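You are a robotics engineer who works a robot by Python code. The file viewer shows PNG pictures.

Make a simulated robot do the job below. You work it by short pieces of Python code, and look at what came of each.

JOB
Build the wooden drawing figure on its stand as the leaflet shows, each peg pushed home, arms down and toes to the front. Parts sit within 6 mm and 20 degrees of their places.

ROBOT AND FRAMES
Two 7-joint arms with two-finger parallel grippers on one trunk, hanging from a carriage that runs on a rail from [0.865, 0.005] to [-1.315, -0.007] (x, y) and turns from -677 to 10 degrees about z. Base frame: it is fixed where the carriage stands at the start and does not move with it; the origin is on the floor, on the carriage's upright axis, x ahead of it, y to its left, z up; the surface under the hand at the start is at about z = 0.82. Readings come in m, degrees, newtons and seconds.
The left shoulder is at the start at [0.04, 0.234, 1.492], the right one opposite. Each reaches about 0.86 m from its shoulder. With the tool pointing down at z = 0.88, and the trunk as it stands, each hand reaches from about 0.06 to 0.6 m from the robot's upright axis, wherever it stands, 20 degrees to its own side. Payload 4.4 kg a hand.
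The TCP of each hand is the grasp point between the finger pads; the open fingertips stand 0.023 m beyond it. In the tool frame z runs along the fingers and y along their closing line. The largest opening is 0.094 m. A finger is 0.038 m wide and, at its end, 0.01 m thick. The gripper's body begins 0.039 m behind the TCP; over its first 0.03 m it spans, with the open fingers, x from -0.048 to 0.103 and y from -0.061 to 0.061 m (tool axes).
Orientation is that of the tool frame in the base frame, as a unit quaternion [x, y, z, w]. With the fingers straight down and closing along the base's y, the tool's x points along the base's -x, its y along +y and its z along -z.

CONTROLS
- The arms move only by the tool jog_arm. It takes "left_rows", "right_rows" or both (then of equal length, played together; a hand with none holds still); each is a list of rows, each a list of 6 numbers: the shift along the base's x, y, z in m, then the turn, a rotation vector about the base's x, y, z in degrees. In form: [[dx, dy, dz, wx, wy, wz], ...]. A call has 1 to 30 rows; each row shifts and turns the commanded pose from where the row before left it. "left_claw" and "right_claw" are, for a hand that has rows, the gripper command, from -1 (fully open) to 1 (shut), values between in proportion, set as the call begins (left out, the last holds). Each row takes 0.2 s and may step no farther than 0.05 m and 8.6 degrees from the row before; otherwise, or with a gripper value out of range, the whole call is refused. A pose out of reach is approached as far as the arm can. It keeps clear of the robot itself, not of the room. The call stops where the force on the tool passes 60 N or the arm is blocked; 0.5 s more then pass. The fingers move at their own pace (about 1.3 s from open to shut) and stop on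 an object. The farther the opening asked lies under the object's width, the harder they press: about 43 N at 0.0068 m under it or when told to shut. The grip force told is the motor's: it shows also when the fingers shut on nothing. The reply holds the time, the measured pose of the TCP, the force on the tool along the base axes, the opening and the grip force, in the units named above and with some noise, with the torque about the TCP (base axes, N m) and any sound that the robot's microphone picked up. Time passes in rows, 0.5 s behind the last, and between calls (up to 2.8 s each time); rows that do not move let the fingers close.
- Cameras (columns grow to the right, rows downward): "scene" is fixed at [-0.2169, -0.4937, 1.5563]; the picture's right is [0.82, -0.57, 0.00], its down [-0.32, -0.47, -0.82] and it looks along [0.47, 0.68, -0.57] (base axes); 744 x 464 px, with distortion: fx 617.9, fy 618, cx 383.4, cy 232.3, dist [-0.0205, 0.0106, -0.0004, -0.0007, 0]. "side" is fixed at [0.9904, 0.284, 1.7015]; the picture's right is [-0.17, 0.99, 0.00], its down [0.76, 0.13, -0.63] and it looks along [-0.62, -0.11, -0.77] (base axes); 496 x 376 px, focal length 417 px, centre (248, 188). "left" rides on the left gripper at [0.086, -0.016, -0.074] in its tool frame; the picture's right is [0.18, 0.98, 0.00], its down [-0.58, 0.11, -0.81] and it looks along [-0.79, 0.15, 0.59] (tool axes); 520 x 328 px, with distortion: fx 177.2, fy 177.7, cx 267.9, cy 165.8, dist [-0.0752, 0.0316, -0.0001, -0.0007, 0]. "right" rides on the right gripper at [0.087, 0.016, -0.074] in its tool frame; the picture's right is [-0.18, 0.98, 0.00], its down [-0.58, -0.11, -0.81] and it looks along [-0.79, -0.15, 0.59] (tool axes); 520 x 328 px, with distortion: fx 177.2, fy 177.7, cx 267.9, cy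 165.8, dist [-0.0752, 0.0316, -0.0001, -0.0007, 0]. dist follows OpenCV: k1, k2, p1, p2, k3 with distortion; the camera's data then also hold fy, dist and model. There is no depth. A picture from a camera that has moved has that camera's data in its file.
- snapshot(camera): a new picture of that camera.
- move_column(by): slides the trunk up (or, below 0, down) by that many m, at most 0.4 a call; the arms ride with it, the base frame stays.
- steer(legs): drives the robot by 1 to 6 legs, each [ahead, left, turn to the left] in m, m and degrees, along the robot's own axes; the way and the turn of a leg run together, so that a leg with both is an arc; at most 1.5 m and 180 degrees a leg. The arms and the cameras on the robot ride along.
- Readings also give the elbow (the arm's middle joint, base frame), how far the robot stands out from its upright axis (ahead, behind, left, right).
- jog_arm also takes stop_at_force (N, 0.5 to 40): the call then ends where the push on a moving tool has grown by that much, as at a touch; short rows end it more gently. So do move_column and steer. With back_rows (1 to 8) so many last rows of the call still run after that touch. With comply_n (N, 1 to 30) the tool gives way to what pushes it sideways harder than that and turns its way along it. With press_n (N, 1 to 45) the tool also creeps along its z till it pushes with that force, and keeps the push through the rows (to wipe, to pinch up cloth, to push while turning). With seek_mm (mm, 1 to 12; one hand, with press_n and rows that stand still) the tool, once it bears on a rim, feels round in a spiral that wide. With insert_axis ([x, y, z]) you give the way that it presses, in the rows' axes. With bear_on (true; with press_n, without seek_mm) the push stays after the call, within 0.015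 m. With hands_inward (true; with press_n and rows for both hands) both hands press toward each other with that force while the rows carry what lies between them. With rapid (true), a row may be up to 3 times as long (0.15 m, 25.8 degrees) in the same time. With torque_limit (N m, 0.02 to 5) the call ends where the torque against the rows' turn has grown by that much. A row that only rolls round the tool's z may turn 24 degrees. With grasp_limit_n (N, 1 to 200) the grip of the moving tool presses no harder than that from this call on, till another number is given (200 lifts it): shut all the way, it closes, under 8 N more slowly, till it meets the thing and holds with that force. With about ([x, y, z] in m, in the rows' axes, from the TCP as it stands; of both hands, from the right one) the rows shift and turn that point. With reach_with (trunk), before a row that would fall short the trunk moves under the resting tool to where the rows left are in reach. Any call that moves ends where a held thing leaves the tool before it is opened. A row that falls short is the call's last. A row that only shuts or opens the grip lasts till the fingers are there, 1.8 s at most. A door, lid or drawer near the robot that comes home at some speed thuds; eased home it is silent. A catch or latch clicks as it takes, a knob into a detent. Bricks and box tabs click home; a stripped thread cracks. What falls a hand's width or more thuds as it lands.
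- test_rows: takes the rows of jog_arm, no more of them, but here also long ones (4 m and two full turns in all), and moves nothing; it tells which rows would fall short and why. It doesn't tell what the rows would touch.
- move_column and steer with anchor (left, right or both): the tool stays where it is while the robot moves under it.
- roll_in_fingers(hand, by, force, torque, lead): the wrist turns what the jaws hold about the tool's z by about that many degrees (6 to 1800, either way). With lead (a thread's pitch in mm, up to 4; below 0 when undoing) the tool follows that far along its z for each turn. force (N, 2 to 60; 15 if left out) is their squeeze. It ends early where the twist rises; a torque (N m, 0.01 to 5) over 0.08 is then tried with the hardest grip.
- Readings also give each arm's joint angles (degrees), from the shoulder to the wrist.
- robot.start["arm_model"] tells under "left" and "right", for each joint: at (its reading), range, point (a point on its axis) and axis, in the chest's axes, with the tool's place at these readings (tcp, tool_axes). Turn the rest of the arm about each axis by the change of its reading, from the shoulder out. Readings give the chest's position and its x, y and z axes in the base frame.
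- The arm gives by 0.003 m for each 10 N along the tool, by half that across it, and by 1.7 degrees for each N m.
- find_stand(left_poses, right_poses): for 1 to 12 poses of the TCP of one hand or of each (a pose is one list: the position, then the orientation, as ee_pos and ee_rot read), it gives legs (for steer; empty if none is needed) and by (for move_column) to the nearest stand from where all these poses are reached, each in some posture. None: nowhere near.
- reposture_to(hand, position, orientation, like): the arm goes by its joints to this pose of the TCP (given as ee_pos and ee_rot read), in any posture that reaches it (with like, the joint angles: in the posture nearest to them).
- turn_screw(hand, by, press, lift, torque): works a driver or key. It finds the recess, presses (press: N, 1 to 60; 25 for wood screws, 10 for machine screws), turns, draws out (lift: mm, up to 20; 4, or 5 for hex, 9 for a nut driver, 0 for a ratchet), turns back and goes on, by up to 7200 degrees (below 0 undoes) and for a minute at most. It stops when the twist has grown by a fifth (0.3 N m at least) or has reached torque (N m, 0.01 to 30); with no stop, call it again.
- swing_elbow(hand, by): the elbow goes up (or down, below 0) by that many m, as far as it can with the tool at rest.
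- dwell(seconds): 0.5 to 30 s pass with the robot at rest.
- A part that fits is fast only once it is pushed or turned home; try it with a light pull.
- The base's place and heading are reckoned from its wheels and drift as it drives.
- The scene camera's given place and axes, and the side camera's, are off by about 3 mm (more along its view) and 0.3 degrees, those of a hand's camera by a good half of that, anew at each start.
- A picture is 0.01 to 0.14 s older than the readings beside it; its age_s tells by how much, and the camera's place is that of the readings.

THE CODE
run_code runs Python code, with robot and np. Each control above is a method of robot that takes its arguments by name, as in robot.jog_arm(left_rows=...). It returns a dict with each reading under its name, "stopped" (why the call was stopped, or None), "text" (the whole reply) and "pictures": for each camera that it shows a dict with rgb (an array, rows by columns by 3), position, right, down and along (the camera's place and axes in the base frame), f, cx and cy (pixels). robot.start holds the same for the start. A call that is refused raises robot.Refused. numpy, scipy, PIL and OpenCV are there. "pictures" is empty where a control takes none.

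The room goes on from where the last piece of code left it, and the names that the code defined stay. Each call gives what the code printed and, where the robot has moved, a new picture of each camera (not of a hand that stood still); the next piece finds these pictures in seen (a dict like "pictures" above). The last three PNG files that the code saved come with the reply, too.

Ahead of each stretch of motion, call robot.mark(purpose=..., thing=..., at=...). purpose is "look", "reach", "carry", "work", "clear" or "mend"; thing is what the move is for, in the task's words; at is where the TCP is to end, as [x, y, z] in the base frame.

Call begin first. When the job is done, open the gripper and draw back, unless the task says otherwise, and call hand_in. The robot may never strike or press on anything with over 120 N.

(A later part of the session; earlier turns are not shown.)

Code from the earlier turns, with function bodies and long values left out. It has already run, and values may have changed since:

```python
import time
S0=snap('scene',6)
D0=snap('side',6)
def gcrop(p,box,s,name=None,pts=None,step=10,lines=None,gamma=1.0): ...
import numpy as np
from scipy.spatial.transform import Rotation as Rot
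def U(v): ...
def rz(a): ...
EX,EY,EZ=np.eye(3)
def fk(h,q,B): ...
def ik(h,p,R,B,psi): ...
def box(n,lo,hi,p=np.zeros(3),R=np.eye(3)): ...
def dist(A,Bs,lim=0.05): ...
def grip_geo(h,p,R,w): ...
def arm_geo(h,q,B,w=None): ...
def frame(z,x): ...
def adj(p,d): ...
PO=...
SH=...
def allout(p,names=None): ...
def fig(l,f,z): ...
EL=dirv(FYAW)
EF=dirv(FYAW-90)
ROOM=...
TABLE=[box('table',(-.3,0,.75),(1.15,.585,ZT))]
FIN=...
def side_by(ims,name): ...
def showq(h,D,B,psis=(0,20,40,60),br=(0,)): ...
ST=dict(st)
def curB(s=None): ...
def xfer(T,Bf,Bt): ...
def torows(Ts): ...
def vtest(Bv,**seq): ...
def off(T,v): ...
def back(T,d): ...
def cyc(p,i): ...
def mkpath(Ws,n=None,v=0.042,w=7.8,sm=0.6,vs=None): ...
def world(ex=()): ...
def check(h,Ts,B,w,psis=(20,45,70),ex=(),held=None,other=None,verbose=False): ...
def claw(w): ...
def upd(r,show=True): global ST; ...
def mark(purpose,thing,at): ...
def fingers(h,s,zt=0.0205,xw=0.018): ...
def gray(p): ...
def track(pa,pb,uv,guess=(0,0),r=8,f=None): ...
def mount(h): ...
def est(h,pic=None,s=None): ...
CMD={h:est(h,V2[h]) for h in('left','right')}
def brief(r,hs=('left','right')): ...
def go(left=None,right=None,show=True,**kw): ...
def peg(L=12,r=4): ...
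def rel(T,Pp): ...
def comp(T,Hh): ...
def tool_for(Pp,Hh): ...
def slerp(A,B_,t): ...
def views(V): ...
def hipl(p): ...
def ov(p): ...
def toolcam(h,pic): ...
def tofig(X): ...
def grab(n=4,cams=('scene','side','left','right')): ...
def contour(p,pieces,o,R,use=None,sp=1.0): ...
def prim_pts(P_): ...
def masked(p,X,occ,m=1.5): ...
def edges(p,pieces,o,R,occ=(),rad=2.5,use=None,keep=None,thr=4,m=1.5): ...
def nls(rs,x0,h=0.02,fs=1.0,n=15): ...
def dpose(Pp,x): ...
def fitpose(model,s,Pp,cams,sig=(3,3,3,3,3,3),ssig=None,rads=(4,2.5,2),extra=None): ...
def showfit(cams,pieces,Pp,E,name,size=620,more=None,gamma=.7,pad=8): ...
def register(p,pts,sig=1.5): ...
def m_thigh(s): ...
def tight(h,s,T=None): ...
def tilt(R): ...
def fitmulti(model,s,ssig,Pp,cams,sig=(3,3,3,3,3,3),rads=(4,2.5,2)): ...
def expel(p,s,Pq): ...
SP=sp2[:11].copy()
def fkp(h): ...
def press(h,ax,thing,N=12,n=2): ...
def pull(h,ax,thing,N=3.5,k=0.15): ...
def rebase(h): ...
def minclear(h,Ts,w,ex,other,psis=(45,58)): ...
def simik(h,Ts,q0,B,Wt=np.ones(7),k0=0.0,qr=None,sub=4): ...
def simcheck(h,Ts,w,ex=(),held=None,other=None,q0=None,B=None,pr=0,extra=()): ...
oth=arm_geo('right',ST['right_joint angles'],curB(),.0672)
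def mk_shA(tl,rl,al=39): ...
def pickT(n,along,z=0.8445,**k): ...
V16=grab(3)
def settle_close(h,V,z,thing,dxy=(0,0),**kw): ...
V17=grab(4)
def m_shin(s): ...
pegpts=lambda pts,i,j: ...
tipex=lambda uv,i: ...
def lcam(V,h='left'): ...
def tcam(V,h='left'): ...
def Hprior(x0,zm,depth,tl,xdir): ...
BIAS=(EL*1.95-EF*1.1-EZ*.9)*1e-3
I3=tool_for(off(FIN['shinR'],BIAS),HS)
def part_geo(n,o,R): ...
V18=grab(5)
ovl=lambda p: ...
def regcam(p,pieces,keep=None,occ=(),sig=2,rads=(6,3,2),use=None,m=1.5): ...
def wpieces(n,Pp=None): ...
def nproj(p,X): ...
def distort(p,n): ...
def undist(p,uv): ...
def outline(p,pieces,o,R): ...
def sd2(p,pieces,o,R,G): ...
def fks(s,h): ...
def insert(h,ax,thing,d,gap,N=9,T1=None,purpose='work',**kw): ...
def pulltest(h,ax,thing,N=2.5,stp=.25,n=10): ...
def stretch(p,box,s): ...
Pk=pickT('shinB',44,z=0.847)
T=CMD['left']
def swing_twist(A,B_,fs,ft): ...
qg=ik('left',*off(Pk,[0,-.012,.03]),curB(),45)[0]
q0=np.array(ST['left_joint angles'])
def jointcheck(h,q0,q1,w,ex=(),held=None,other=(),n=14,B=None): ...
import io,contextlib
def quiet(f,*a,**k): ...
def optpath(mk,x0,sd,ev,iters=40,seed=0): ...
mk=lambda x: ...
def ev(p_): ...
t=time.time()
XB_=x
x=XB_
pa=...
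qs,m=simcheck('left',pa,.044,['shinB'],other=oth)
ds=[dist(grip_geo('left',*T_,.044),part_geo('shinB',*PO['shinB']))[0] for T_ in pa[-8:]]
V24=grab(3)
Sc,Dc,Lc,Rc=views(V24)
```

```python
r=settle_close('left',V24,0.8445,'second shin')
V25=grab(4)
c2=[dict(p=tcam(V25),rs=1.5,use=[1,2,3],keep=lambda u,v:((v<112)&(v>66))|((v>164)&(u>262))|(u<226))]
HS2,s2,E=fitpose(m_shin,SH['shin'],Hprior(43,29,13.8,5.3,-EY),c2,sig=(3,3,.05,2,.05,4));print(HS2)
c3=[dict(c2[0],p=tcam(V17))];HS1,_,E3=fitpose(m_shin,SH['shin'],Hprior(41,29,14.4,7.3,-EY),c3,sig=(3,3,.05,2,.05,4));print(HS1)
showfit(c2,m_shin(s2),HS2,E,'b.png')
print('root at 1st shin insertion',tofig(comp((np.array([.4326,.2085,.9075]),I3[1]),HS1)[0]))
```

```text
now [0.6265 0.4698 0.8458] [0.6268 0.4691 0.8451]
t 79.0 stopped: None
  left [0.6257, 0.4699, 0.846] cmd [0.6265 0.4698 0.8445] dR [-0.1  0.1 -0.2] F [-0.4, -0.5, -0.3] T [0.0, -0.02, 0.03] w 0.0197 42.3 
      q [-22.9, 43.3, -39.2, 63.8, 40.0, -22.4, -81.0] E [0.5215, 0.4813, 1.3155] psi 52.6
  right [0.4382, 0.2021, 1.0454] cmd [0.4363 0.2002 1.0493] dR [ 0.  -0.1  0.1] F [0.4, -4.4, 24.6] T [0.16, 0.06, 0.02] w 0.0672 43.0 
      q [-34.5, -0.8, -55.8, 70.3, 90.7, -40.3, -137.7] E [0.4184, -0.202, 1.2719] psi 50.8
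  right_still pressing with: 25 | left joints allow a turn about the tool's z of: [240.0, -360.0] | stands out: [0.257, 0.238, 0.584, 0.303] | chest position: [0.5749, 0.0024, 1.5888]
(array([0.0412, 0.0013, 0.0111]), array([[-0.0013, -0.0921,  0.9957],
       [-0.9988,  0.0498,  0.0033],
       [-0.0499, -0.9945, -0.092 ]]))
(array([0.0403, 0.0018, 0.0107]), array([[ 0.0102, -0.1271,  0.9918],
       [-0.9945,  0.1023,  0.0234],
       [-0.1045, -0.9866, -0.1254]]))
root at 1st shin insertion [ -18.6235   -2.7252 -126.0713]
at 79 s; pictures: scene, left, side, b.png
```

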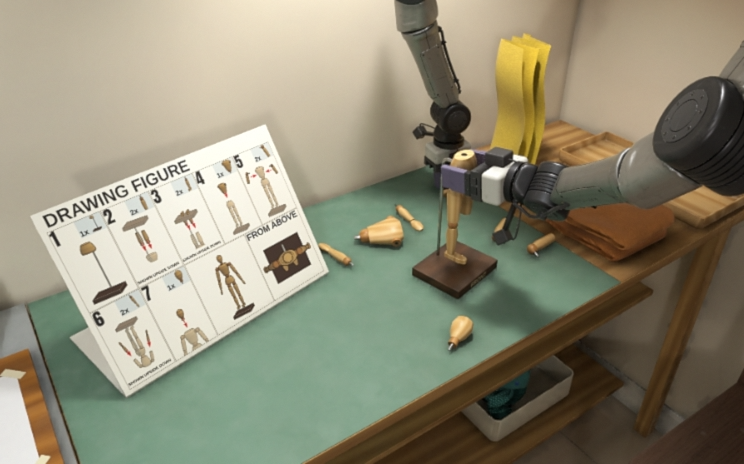

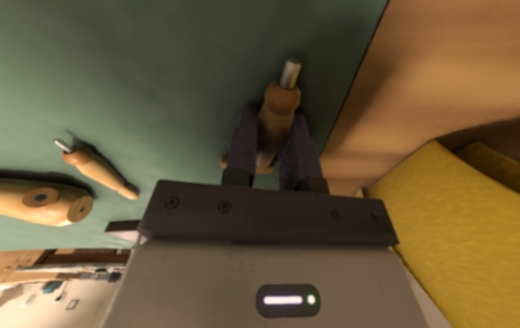

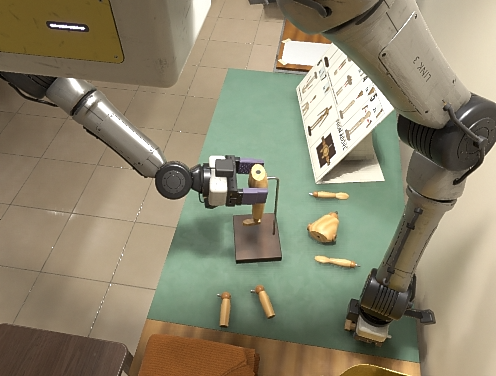

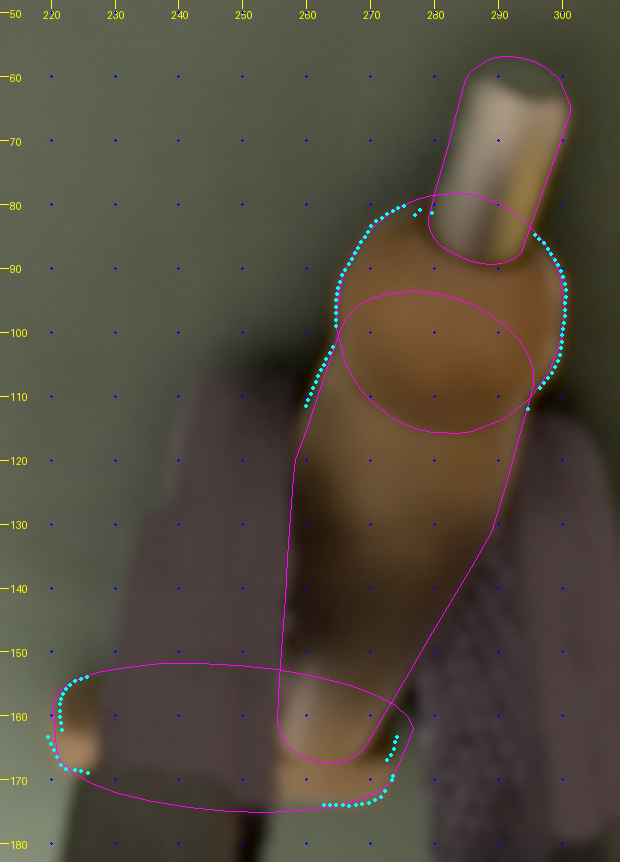

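```python
HS2=(HS2[0],frame(HS2[1][:,2],[0,-.997,-.07]))
I4=tool_for((fig(-18.6+38.3,-2.2,-126),FIN['shinL'][1]),HS2);pre=off(I4,[0,0,-.016]);Pk=CMD['left']
mk=lambda x: mkpath([Pk,(Pk[0]+[0,-.008,.022],swing_twist(I4[1],Pk[1],x[10],1)),(x[5:8],swing_twist(I4[1],Pk[1],*x[8:10])),(x[:3],swing_twist(I4[1],Pk[1],*x[3:5])),off(pre,EL*.02+EZ*.001),pre],vs=[.014,.03,.042,.025,.012],sm=.7)
def ev(p_):
    qs=simik('left',p_,ST['left_joint angles'],curB());Wd=world(['shinB'])+TABLE
    a=min(dist(arm_geo('left',q,curB()),Wd)[0] for q in qs[:-4]);g_=min(dist(grip_geo('left',*T_,.02)+part_geo('shinB',*comp(T_,HS2)),Wd+oth)[0] for T_ in p_[4:-5])
    return min(a,g_+.004,.025)-0.0008*len(p_)
x=optpath(mk,[.51,.24,.925,.07,.2,.51,.36,.922,.36,.9,.95],np.array([.01,.01,.006,.04,.08,.015,.015,.008,.08,.06,.0]),ev,50)
pb=mk(x);qs,m=simcheck('left',pb,.02,['shinB'],('shinB',HS2),oth)
Wd=world(['shinB'])+TABLE
for i in list(range(5))+list(range(len(pb)-8,len(pb))): print(i,tofig(comp(pb[i],HS2)[0]).round(1),dist(part_geo('shinB',*comp(pb[i],HS2)),Wd),dist(arm_geo('left',qs[i],curB(),.02),Wd))
print(robot.test_rows(left_rows=torows(pb))['text'])
```

```text
opt [0.508 0.232 0.917 0.113 0.187 0.502 0.283 0.893 0.425 0.719 0.95 ] 0.0023999999999999994
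left n 24 step 0.029 7.6 err 0.0013 maxdq 8 minmargin 11 min|q6| 22 qend [ -13   10  -32   37   44 -100   13] psi 33 
    grip (0.0085, 'pod', 'uaB', 22) arm (0.0185, 'wrist', 'uaB', 24) part (0.0038, 'shinB peg', 'thighB', 22) other (0.0418, 'cam', 'rail', 24)
0 [ 264.4 -245.4 -238.8] (-0.0035, 'shinB', 'table') (0.0001, 'tip', 'table')
1 [ 263.9 -244.2 -235.6] (-0.0001, 'shinB', 'table') (0.0041, 'tip', 'table')
2 [ 261.8 -240.3 -226.7] (0.0093, 'shinB', 'table') (0.0126, 'tip', 'table')
3 [ 250.8 -230.6 -217.9] (0.0184, 'shinB', 'table') (0.0205, 'tip', 'table')
4 [ 228.4 -214.5 -212.8] (0.0228, 'shinB', 'table') (0.0239, 'tip', 'table')
17 [  57.5  -36.8 -129.4] (0.0298, 'shinB', 'plate') (0.0254, 'tip', 'thighB')
18 [  56.2  -26.4 -124.7] (0.0249, 'shinB', 'thighB') (0.0226, 'tip', 'thighB')
19 [  52.7  -18.  -125.6] (0.0186, 'shinB', 'thighB') (0.0235, 'tip', 'thighB')
20 [  47.1  -11.1 -131.5] (0.0144, 'shinB', 'thighB') (0.0219, 'pod', 'uaB')
21 [  40.5   -5.2 -137.8] (0.0069, 'shinB peg', 'thighB') (0.0128, 'pod', 'uaB')
22 [  31.2   -2.5 -141.1] (0.0038, 'shinB peg', 'thighB') (0.0085, 'pod', 'uaB')
23 [  22.7   -2.2 -141.9] (0.0046, 'shinB peg', 'thighB') (0.0093, 'pod', 'uaB')
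24 [  19.7   -2.2 -142. ] (0.0047, 'shinB peg', 'thighB') (0.0106, 'pod', 'uaB')
every row is in reach
at 79 s; pictures: scene, side
```

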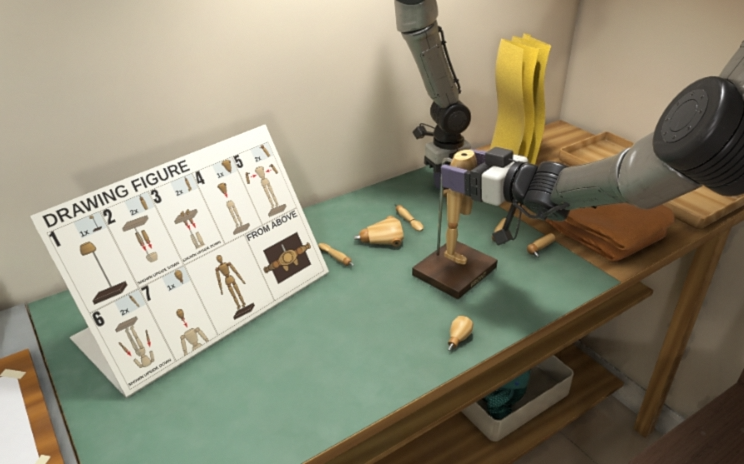

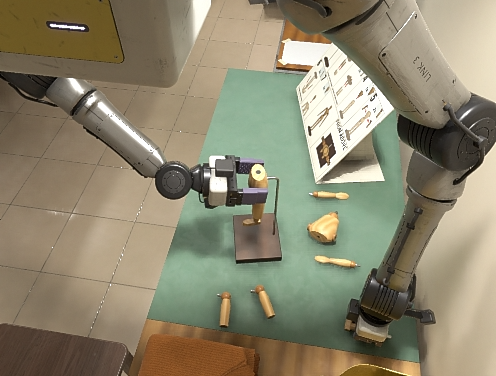

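```python
pre=off(I4,[0,0,-.0172])
pb=mkpath([Pk,(Pk[0]+[0,-.008,.022],swing_twist(I4[1],Pk[1],x[10],1)),(x[5:8],swing_twist(I4[1],Pk[1],*x[8:10])),(x[:3]+[.002,0,-.003],swing_twist(I4[1],Pk[1],*x[3:5])),off(pre,EL*.024+EZ*.0005),pre],vs=[.014,.03,.042,.025,.012],sm=.7)
qs,m=simcheck('left',pb,.02,['shinB'],('shinB',HS2),oth);assert m>.005
mark('carry','second shin',I4[0]);r=go(left=pb)
V26=grab(5);Sc,Dc,Lc,Rc=views(V26)
Ps=comp(est('left',V26['left']),HS2);print(tofig(Ps[0]))
Lr,eL=regcam(adj(lcam(V26),np.r_[-BIAS,0,0,0]),[wpieces('thighB')[2]],keep=lambda u,v:(v<56),sig=1.5)
P0_=off(Ps,Lr['position']-lcam(V26)['position']);print('by left cam',tofig(P0_[0]))
ovl=lambda p: allout(p,['thighB'])+outline(p,m_shin(SH['shin']),*P0_)
side_by([gcrop(Sc,(435,185,490,275),8,gamma=.7),gcrop(Sc,(435,185,490,275),8,gamma=.7,lines=ovl(Sc)),gcrop(Lc,(250,0,350,130),5,gamma=.5),gcrop(Lc,(250,0,350,130),5,gamma=.5,lines=ovl(Lr))],'a.png')
```

```text
left n 24 step 0.030 7.8 err 0.0013 maxdq 8 minmargin 12 min|q6| 22 qend [ -13   10  -32   36   44 -100   13] psi 33 
    grip (0.0065, 'pod', 'uaB', 22) arm (0.0176, 'wrist', 'uaB', 24) part (0.0056, 'shinB peg', 'thighB', 22) other (0.0424, 'cam', 'rail', 24)
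t 84.3 stopped: None
  left [0.4688, 0.2157, 0.89] cmd [0.4691 0.2169 0.889 ] dR [-0.2  0.   0. ] F [0.6, 0.2, -0.3] T [-0.01, -0.02, -0.02] w 0.0196 42.7 
      q [-13.1, 9.6, -31.6, 36.4, 43.3, -100.4, 12.9] E [0.555, 0.2822, 1.2204] psi 32.9
  right [0.4382, 0.2022, 1.0452] cmd [0.4363 0.2002 1.0493] dR [-0.  -0.  -0.2] F [-0.4, -3.9, 24.2] T [0.21, 0.09, 0.05] w 0.0672 42.7 
      q [-34.5, -0.8, -55.8, 70.4, 90.7, -40.3, -137.7] E [0.4184, -0.202, 1.2719] psi 50.8
  right_still pressing with: 25 | left joints allow a turn about the tool's z of: [190.0, -170.0] | stands out: [0.257, 0.238, 0.355, 0.303] | chest position: [0.5748, 0.0024, 1.5886]
[  19.8181   -1.7848 -141.1606]
regcam [-7.1975 -2.8472 -5.4373] 94
by left cam [  10.6705   -3.532  -145.6979]
at 84 s; pictures: scene, left, side, a.png
```

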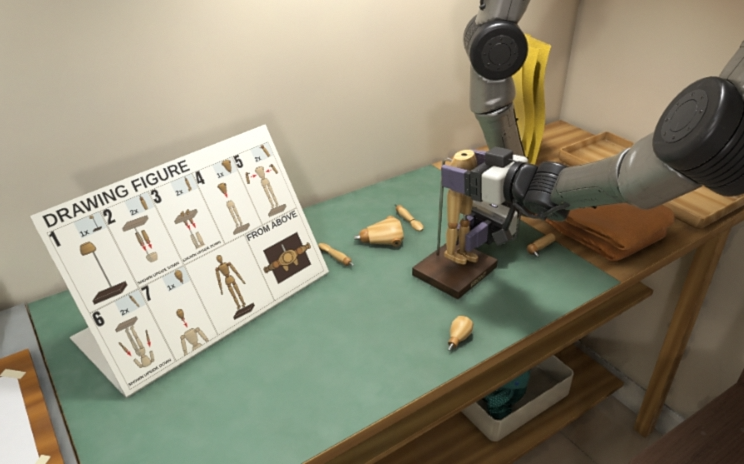

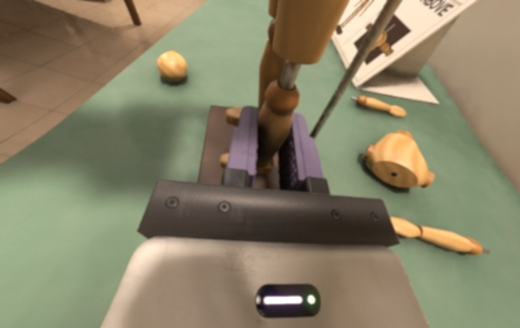

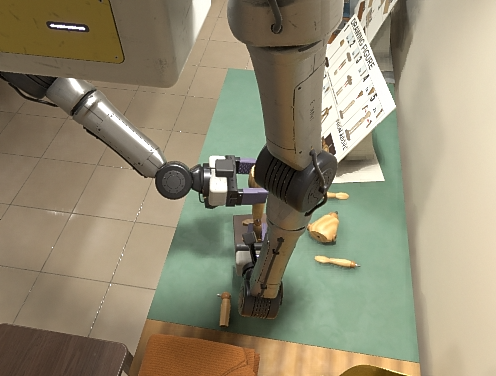

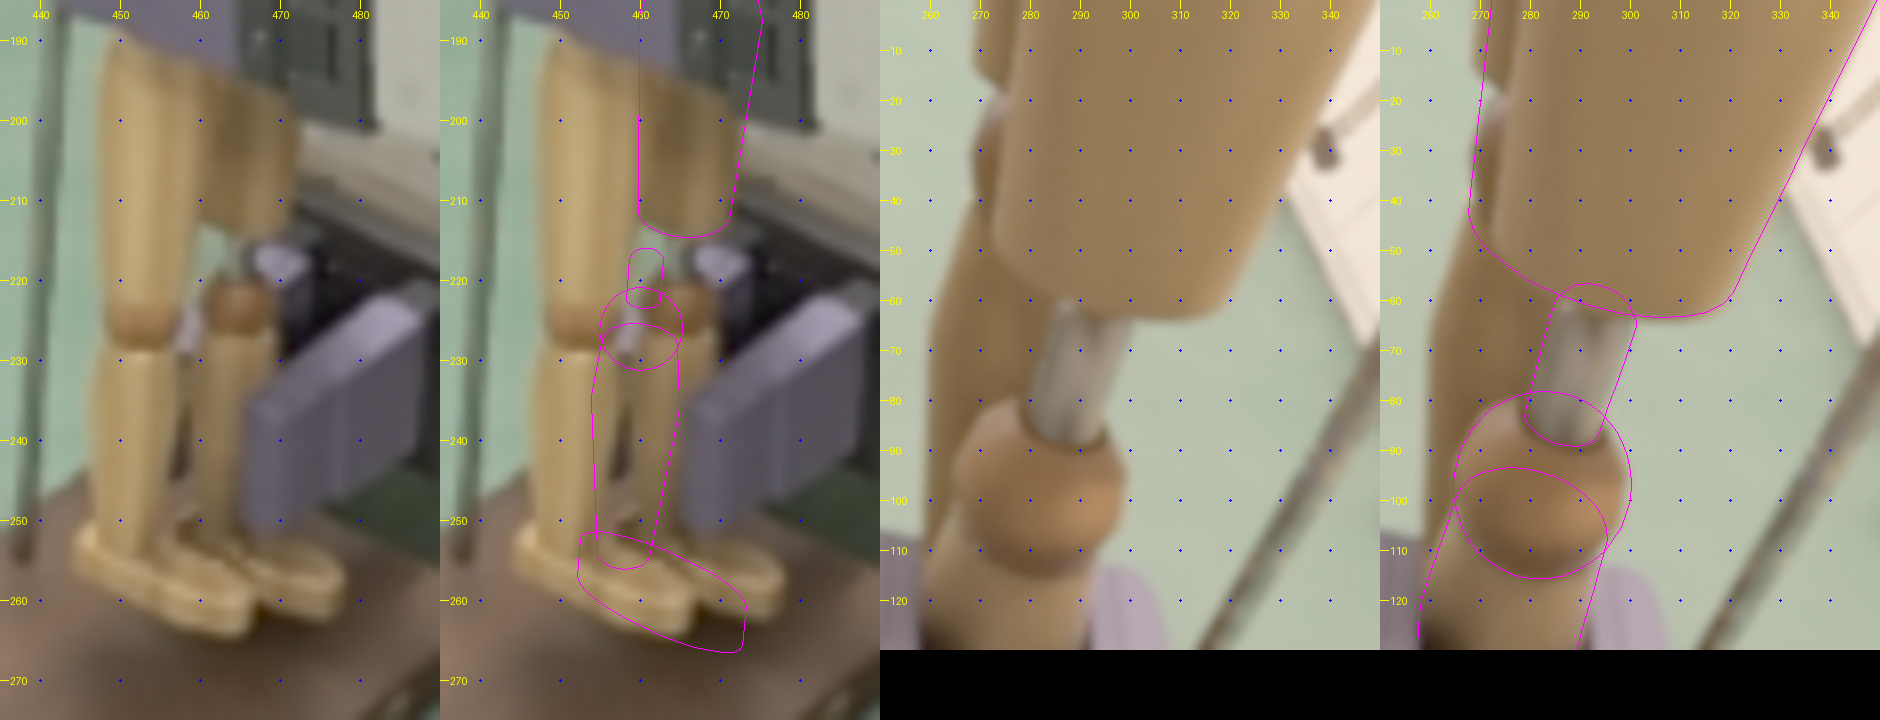

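```python
def regpts(p,sets,sig=1.5,w=2):
    z3=np.zeros(3);r=nls(lambda x:np.r_[np.concatenate([sd2(adj(p,np.r_[x*1e-3,0,0,0]),pc,z3,np.eye(3),np.array(e,float))*w for pc,e in sets]),x/sig],z3);print('reg',r.x@np.c_[EL,EF,EZ],'res',np.round(r.fun[:-3]/w,1));return adj(p,np.r_[r.x*1e-3,0,0,0])
def fitpts(pieces,Pp,sets,sig=(1.5,1.5,1.5,1,1,1)):
    r=nls(lambda x:np.r_[np.concatenate([sd2(p,pieces,*dpose(Pp,x),np.array(e,float))*w for p,e,w in sets]),x/np.array(sig)],np.zeros(6));print('res',np.round(r.fun[:-6],1));return dpose(Pp,r.x)
Lr=regpts(lcam(V26),[([wpieces('thighB')[2]],[(277.3,5),(275.3,25),(272.5,47),(276,54.5),(283,59),(305,63.8),(314,63),(319,59),(331,35),(346,5)])])
P0_=off(Ps,Lr['position']-lcam(V26)['position']);print('by left cam',tofig(P0_[0]))
Pf=fitpts(m_shin(SH['shin'])[1:3],P0_,[(Lr,[(264.5,96),(268,85),(274,80),(298,90),(299.5,97),(297.5,105)],2),(Sc,[(460.1,223),(469.7,223.5),(459.2,231),(459.6,244)],4)])
tip=tofig(Pf[0]+Pf[1][:,2]*.0123);print(tofig(Pf[0]),tip,tilt(Pf[1]))
ovl=lambda p: allout(p,['thighB'])+outline(p,m_shin(SH['shin']),*Pf)
side_by([gcrop(Sc,(445,200,485,270),11,gamma=.7,lines=ovl(Sc)),gcrop(Lc,(250,0,350,130),6,gamma=.5,lines=ovl(Lr))],'a.png')
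```

```text
reg [-0.5798  1.5097  0.2892] res [ 0.2 -0.4 -0.2  1.1  0.6 -1.1 -0.7 -0.1  0.1  0.5]
by left cam [  19.2383   -0.2751 -140.8714]
res [-1.8 -0.1  0.3 -0.5 -0.  -0.4 -0.6 -1.6 -0.8 -0.1]
[  20.0335    0.3816 -140.3846] [  19.929     0.1803 -128.0867] [-0.4867 -0.9377]
at 84 s; pictures: a.png
```

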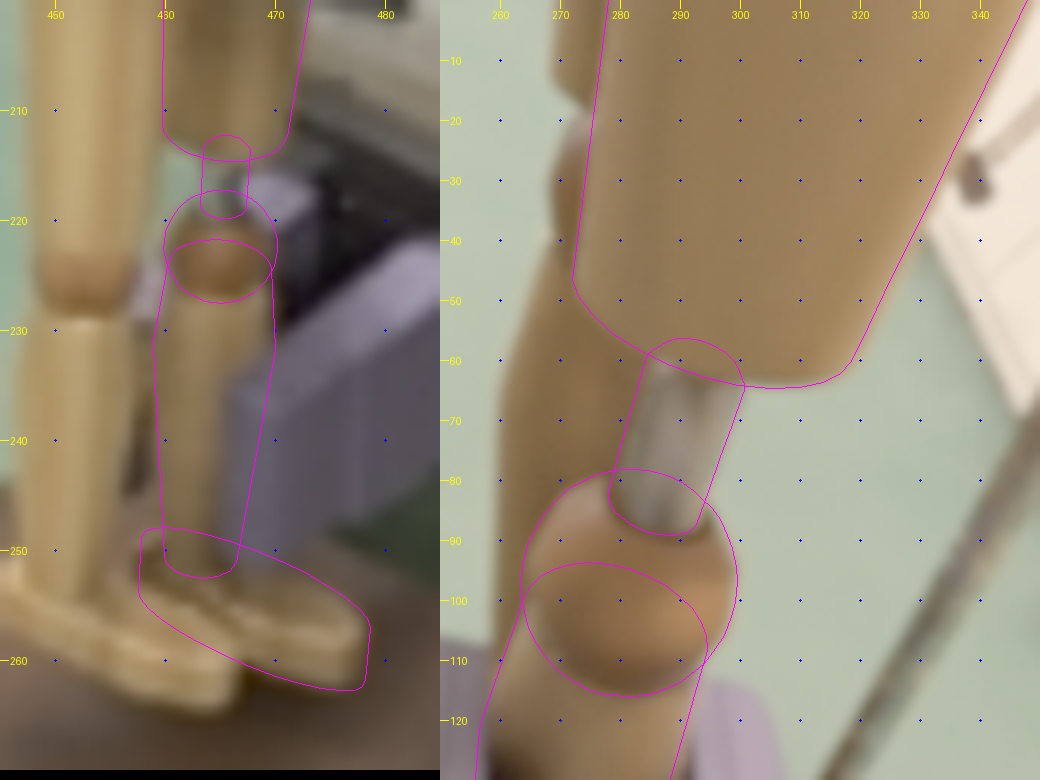

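```python
r=insert('left',EZ,'second shin',(-EL*.6-EF*.1)*1e-3,3.8)
snapped='snap' in r['text'];ok=False
if snapped: ok=pulltest('left',EZ,'second shin')
V27=grab(3);Sc,Dc,Lc,Rc=views(V27);PO['shinB']=FIN['shinL']
side_by([gcrop(Sc,(435,185,490,275),8,gamma=.7),gcrop(Lc,(240,20,350,150),5,gamma=.6),gcrop(Rc,(195,70,325,150),6,gamma=.6)],'a.png');print(snapped,ok)
```

```text
t 87.3 stopped: stopped in row 12 (left hand): the force on the tool changed by as much as was asked; the commanded pose now lies on the row's line, as far along as the tool got
  left [0.4677, 0.2181, 0.9058] cmd [0.4677 0.2181 0.9058] dR [ 0. -0. -0.] F [-0.3, -0.4, -1.7] T [0.13, 0.06, -0.02] w 0.0196 42.6 
      q [-17.1, 11.9, -30.7, 46.1, 43.9, -104.1, 16.9] E [0.5291, 0.3018, 1.2275] psi 32.7
  right [0.4382, 0.2023, 1.0452] cmd [0.4363 0.2002 1.0493] dR [ 0.  -0.1  0.1] F [0.4, -3.2, 24.0] T [0.16, 0.08, 0.03] w 0.0672 42.9 
      q [-34.5, -0.8, -55.8, 70.3, 90.7, -40.3, -137.7] E [0.4184, -0.202, 1.2719] psi 50.8
  right_still pressing with: 25 | left joints allow a turn about the tool's z of: [190.0, -170.0] | stands out: [0.257, 0.238, 0.371, 0.303] | chest position: [0.5749, 0.0025, 1.5887] | heard: snap | stopped in row 12 (left hand): the force on the tool changed by as much as was asked; the commanded pose now lies on the row's line, as far along as the tool got
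travel 15.7 expected 16.1, force along -1.7
pull: stopped in row 3 (left hand): the force on the tool changed by as much as was asked; the commanded pose now lies on the row's line, as far along as the tool got | F [2.5, -0.2, 0.0] moved -0.1 dt 1.2000000000000028 []
True True
at 88 s; pictures: scene, left, side, a.png
```

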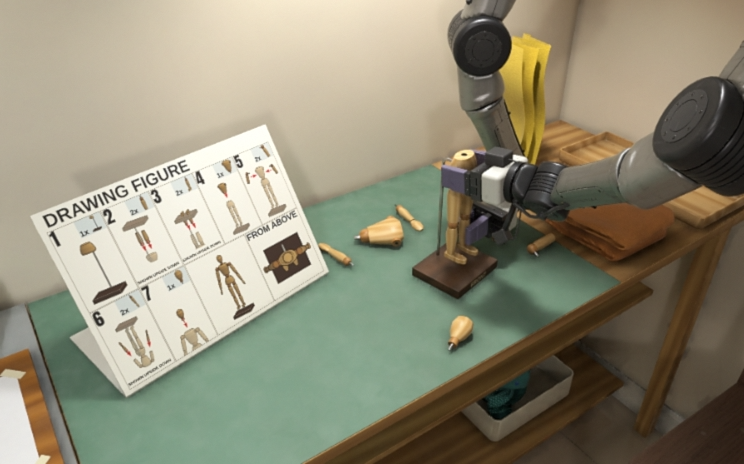

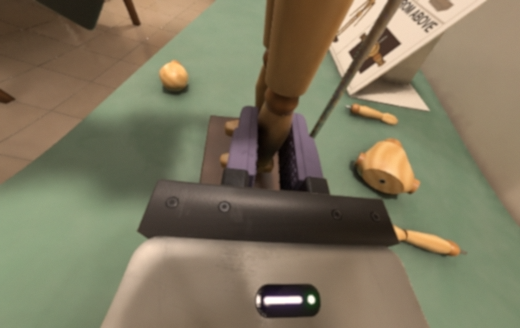

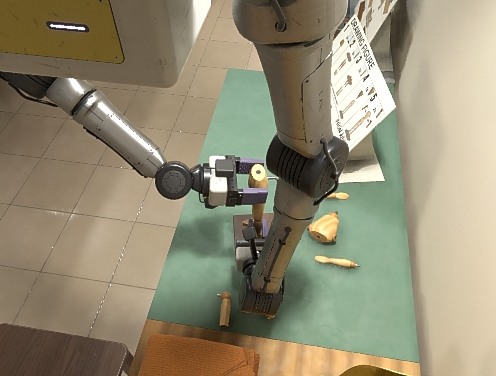

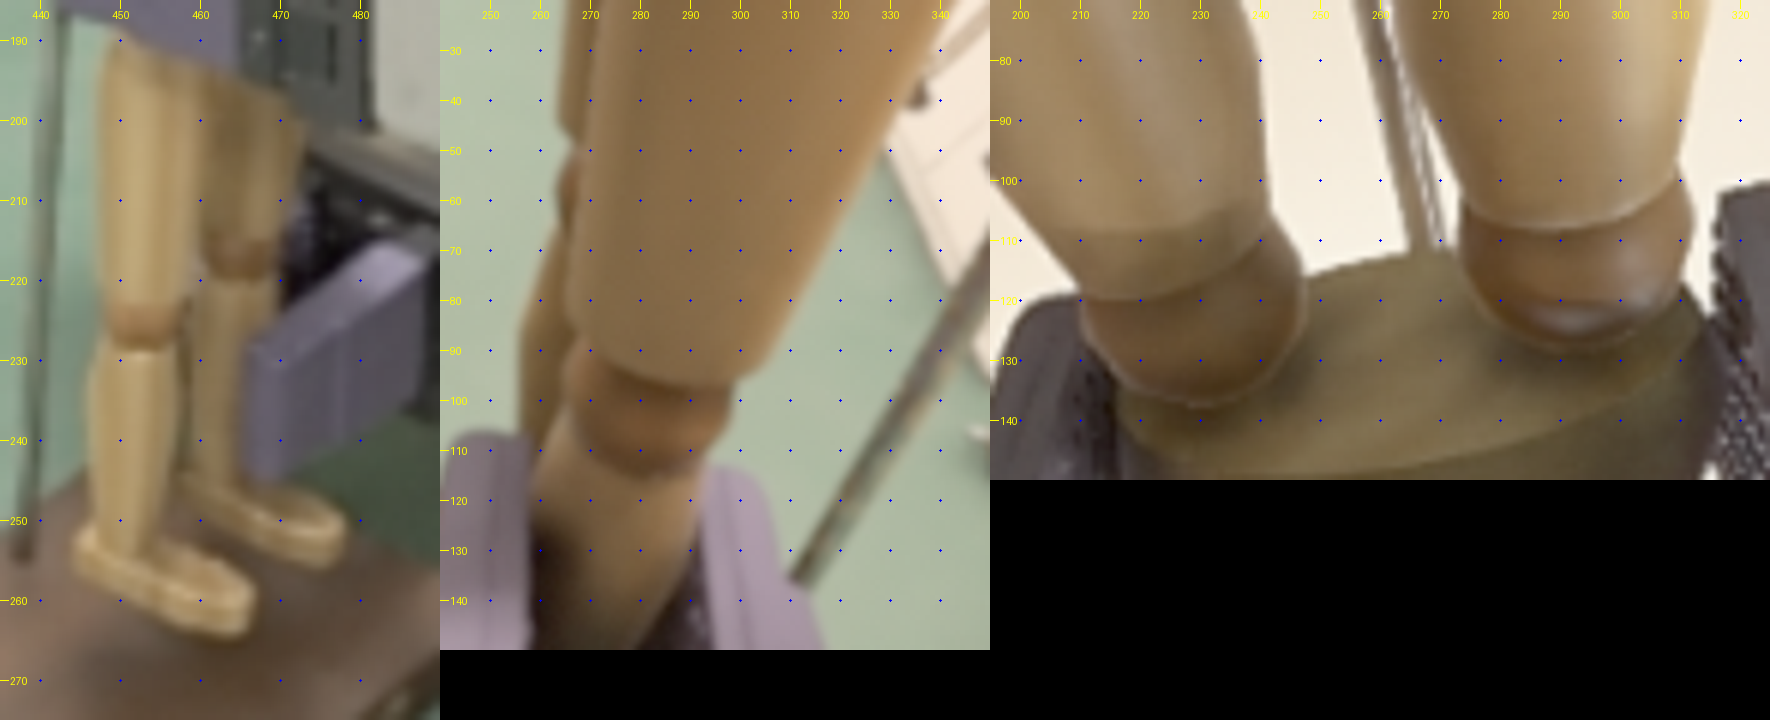

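```python
side_by([gcrop(V16['left'],(0,35,170,215),5,gamma=.7),gcrop(V24['left'],(0,125,150,235),6,gamma=.6)],'a.png')
side_by([gcrop(V18['left'],(360,145,460,235),7,gamma=.7),gcrop(S0,(350,208,410,255),10,gamma=.7),gcrop(D0,(300,205,345,250),11,gamma=.8)],'b.png')
```

```text
at 88 s; pictures: a.png, b.png
```

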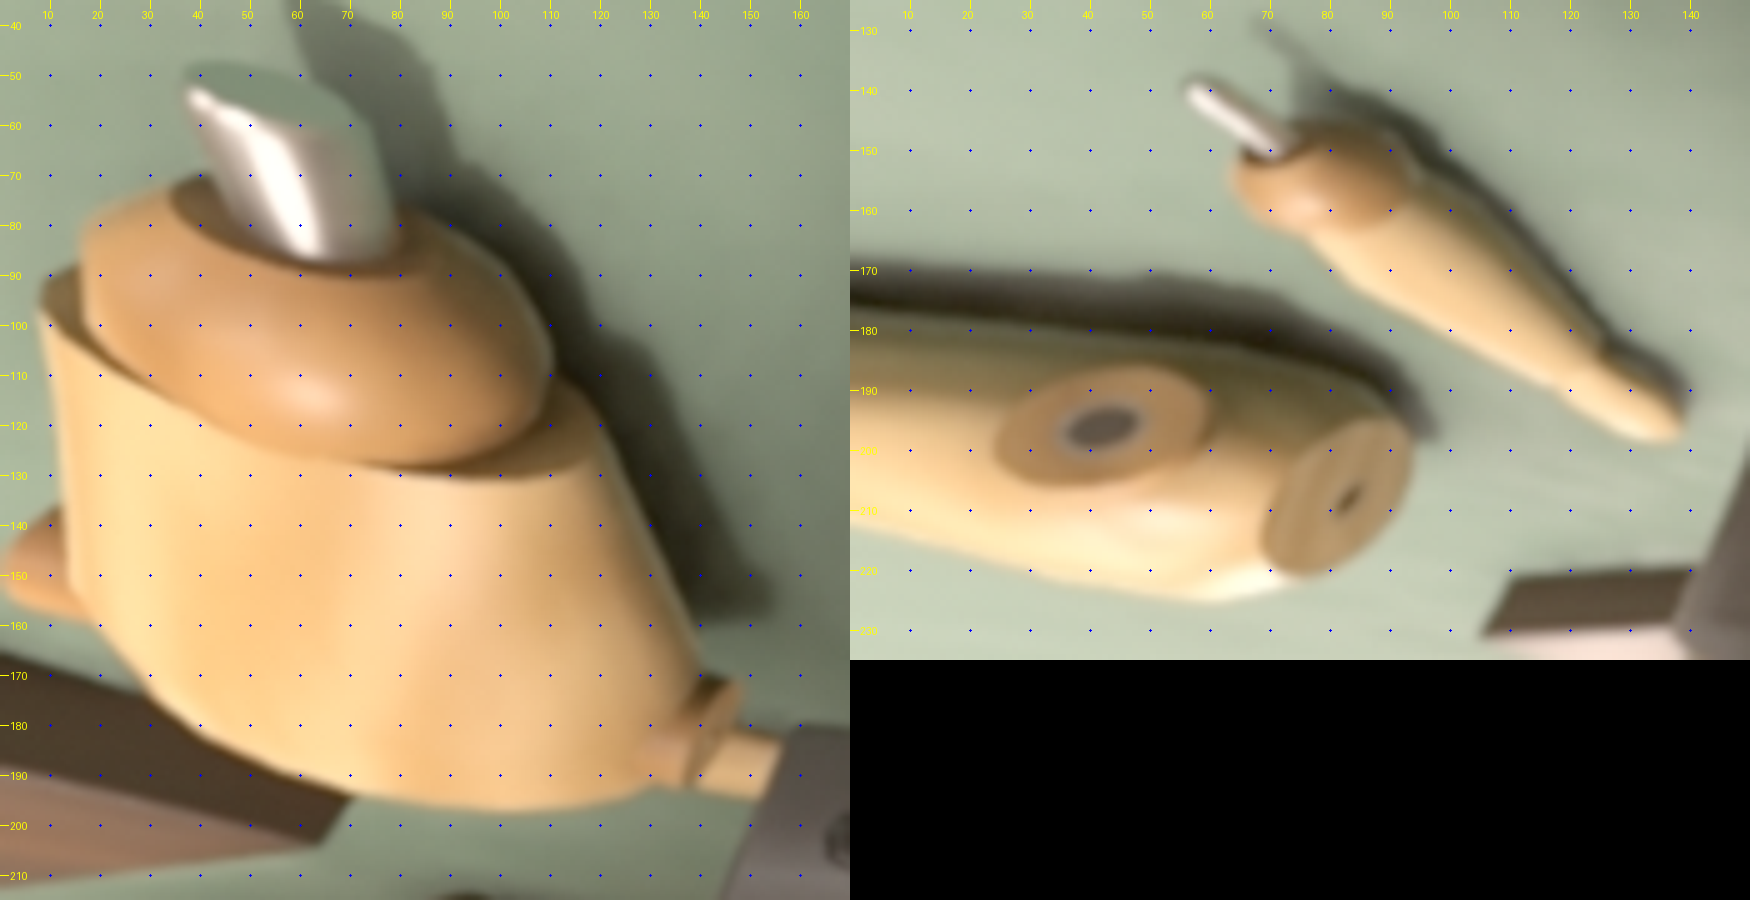

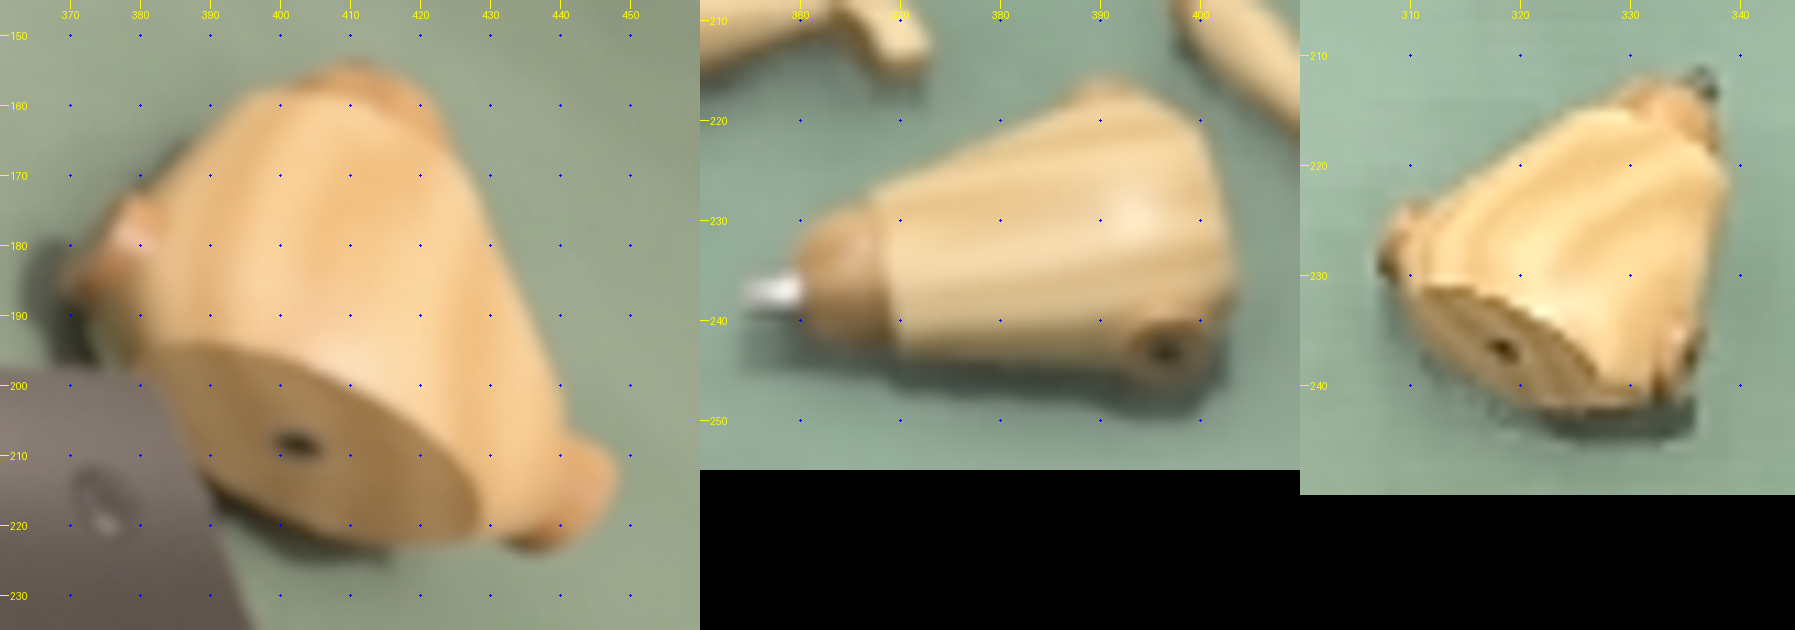

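```python
import inspect
np.set_printoptions(precision=4,suppress=True)
print(SH); print(SP)
for k,v in PO.items(): print('PO',k,v[0],v[1].T.round(3).tolist())
for k,v in FIN.items(): print('FIN',k,v[0],tofig(v[0]),v[1].T.round(3).tolist())
print(BIAS)
print(ST['text'] if 'text' in ST else ST.keys())
```

```text
{'thigh': array([11.16,  9.4 ,  9.4 , 13.7 , 31.  , 10.5 , 82.5 , 12.3 ,  4.05]), 'shin': array([ 9.6,  8.2,  8.8, 10.4, 29. ,  6.3, 73. , 11.5, 23.5,  8. , 11.5, 12.3,  3.9]), 'fa': array([ 7.7473,  6.9066,  7.1813,  8.9874, 25.5554,  6.2747, 62.1209, 97.4633, 11.5604,  5.    ]), 'ua': array([10.6,  9.5,  9. , 10.8, 22. ,  9.5, 67. , 15. ]), 'chest': array([15.0725, 13.144 , 18.0356, 11.2074, 21.5569, 74.6532, 19.4362, 37.6741, 88.0063, 15.3871, 24.3214, 70.2477, 36.4277,  9.0071]), 'head': array([ 7.5251,  8.965 , 15.4525, 23.4931, 18.1113, 38.4704, 14.8613, 51.4556,  5.3704, 57.7804,  0.8587])}
[13.7862 21.7629 14.9143 16.3768 29.7805 33.8326 20.8631 33.9191 42.     19.2766 30.9551]
PO thighA [0.4171 0.204  1.0302] [[0.241, -0.971, 0.0], [0.971, 0.241, -0.0], [0.0, 0.0, 1.0]]
PO thighB [0.4543 0.2132 1.0302] [[0.241, -0.971, 0.0], [0.971, 0.241, -0.0], [0.0, 0.0, 1.0]]
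PO shinA [0.4171 0.204  0.9477] [[0.241, -0.971, 0.0], [0.971, 0.241, -0.0], [0.0, 0.0, 1.0]]
PO shinB [0.4543 0.2132 0.9477] [[0.241, -0.971, 0.0], [0.971, 0.241, -0.0], [0.0, 0.0, 1.0]]
PO faA [0.2763 0.3373 0.8308] [[0.113, 0.094, 0.989], [-0.984, -0.129, 0.124], [0.139, -0.987, 0.077]]
PO faB [0.4752 0.4511 0.8315] [[-0.049, -0.079, 0.996], [0.996, -0.082, 0.043], [0.078, 0.994, 0.083]]
PO uaA [0.5998 0.157  0.8286] [[0.989, -0.083, -0.119], [0.092, -0.279, 0.956], [-0.113, -0.957, -0.268]]
PO uaB [0.5739 0.23   0.8286] [[0.962, 0.238, -0.134], [0.196, -0.257, 0.946], [0.191, -0.937, -0.294]]
PO chest [0.3379 0.3973 0.8329] [[-0.155, -0.059, 0.986], [0.418, 0.901, 0.119], [-0.895, 0.431, -0.115]]
PO head [0.2987 0.0524 0.8293] [[-0.17, -0.066, 0.983], [-0.439, 0.898, -0.016], [-0.882, -0.435, -0.182]]
FIN thighR [0.4171 0.204  1.0302] [-19.15   0.   -42.  ] [[0.241, -0.971, 0.0], [0.971, 0.241, -0.0], [0.0, 0.0, 1.0]]
FIN thighL [0.4543 0.2132 1.0302] [ 19.15  -0.   -42.  ] [[0.241, -0.971, 0.0], [0.971, 0.241, -0.0], [0.0, 0.0, 1.0]]
FIN shinR [0.4171 0.204  0.9477] [ -19.15    0.   -124.5 ] [[0.241, -0.971, 0.0], [0.971, 0.241, -0.0], [0.0, 0.0, 1.0]]
FIN shinL [0.4543 0.2132 0.9477] [  19.15   -0.   -124.5 ] [[0.241, -0.971, 0.0], [0.971, 0.241, -0.0], [0.0, 0.0, 1.0]]
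FIN chest [0.4357 0.2086 1.0722] [0. 0. 0.] [[-0.241, 0.971, 0.0], [0.971, 0.241, -0.0], [-0.0, -0.0, -1.0]]
FIN uaR [0.4003 0.1998 1.1432] [-36.5   0.   71. ] [[-0.0, -0.0, -1.0], [-0.241, 0.971, 0.0], [0.971, 0.241, 0.0]]
FIN uaL [0.4711 0.2174 1.1432] [36.5 -0.  71. ] [[0.0, 0.0, -1.0], [0.241, -0.971, 0.0], [-0.971, -0.241, -0.0]]
FIN head [0.4357 0.2086 1.1592] [ 0.  0. 87.] [[0.241, -0.971, 0.0], [-0.971, -0.241, 0.0], [-0.0, -0.0, -1.0]]
FIN faR [0.3742 0.1933 1.0785] [-63.3409  -0.       6.283 ] [[-0.937, -0.233, 0.259], [0.241, -0.971, -0.0], [0.251, 0.062, 0.966]]
FIN faL [0.4972 0.2239 1.0785] [63.3409  0.      6.283 ] [[0.937, 0.233, 0.259], [-0.241, 0.971, -0.0], [-0.251, -0.062, 0.966]]
FIN chestF [0.4357 0.2086 1.0722] [0. 0. 0.] [[0.241, -0.971, 0.0], [-0.971, -0.241, 0.0], [-0.0, -0.0, -1.0]]
[ 0.0016  0.0015 -0.0009]
time_s: 88.5
left_ee_pos: [0.4676, 0.2181, 0.9057]
left_ee_rot: [-0.066, 0.736, -0.055, -0.671]
left_contact_force: [2.5, -0.2, 0.0]
left_ft_torque: [0.2, 0.05, 0.03]
left_grip_width: 0.0196
left_gripper_force: 43.0
left_joint angles: [-17.1, 11.9, -30.7, 46.1, 43.9, -104.1, 16.9]
left_elbow: [0.5291, 0.3018, 1.2275]
right_ee_pos: [0.4382, 0.2023, 1.0452]
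right_ee_rot: [0.591, -0.46, -0.524, -0.406]
right_contact_force: [0.5, -3.7, 23.6]
right_still pressing with: 25
right_ft_torque: [0.19, 0.09, 0.07]
right_grip_width: 0.0672
right_gripper_force: 42.6
right_joint angles: [-34.5, -0.8, -55.8, 70.3, 90.7, -40.3, -137.7]
right_elbow: [0.4184, -0.202, 1.2719]
left joints allow a turn about the tool's z of: [190.0, -170.0]
trunk travel left (down, up): [-0.726, 0.044]
robot x, y, heading: [0.5758, 0.0022, 0.1]
stands out: [0.258, 0.238, 0.371, 0.303]
chest position: [0.5749, 0.0024, 1.5886]
chest axes: [[1.0, 0.0036, -0.0002], [-0.0036, 1.0, 0.0], [0.0002, 0.0, 1.0]]
stopped in row 3 (left hand): the force on the tool changed by as much as was asked; the commanded pose now lies on the row's line, as far along as the tool got
at 88 s; pictures: none, as the robot has not moved
```

```python
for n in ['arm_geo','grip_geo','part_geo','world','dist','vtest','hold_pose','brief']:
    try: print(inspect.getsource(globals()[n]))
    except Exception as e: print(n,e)
V28=grab(3)
s,d,l,r=views(V28)
gcrop(s,(0,0,744,464),1.8,'a.png',step=0,lines=None)
gcrop(d,(0,0,496,376),2.2,'b.png',step=0)
side_by([gcrop(l,(0,0,520,328),1.6,step=0),gcrop(r,(0,0,520,328),1.6,step=0)],'c.png')
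```

```text
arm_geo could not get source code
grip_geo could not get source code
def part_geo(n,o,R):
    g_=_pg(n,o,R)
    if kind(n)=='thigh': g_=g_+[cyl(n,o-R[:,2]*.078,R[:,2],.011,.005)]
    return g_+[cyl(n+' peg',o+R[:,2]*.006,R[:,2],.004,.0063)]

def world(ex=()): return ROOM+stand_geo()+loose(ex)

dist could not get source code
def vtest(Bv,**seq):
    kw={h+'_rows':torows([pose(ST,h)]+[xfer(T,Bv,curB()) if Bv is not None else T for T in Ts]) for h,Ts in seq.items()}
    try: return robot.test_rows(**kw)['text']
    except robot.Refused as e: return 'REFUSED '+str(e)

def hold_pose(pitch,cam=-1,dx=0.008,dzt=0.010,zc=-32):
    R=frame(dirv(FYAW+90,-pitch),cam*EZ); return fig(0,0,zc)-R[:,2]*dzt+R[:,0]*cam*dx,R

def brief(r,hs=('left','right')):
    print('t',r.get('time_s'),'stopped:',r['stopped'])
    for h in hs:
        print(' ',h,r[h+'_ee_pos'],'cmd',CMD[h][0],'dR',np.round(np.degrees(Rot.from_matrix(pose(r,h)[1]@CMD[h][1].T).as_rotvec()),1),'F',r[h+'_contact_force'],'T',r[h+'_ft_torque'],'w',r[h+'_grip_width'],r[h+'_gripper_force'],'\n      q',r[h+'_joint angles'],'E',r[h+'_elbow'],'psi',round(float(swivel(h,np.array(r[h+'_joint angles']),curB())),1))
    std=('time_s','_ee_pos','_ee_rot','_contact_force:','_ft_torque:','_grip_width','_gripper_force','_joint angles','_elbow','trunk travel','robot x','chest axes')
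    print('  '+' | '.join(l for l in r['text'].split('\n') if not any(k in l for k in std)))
at 88 s; pictures: a.png, b.png, c.png
```

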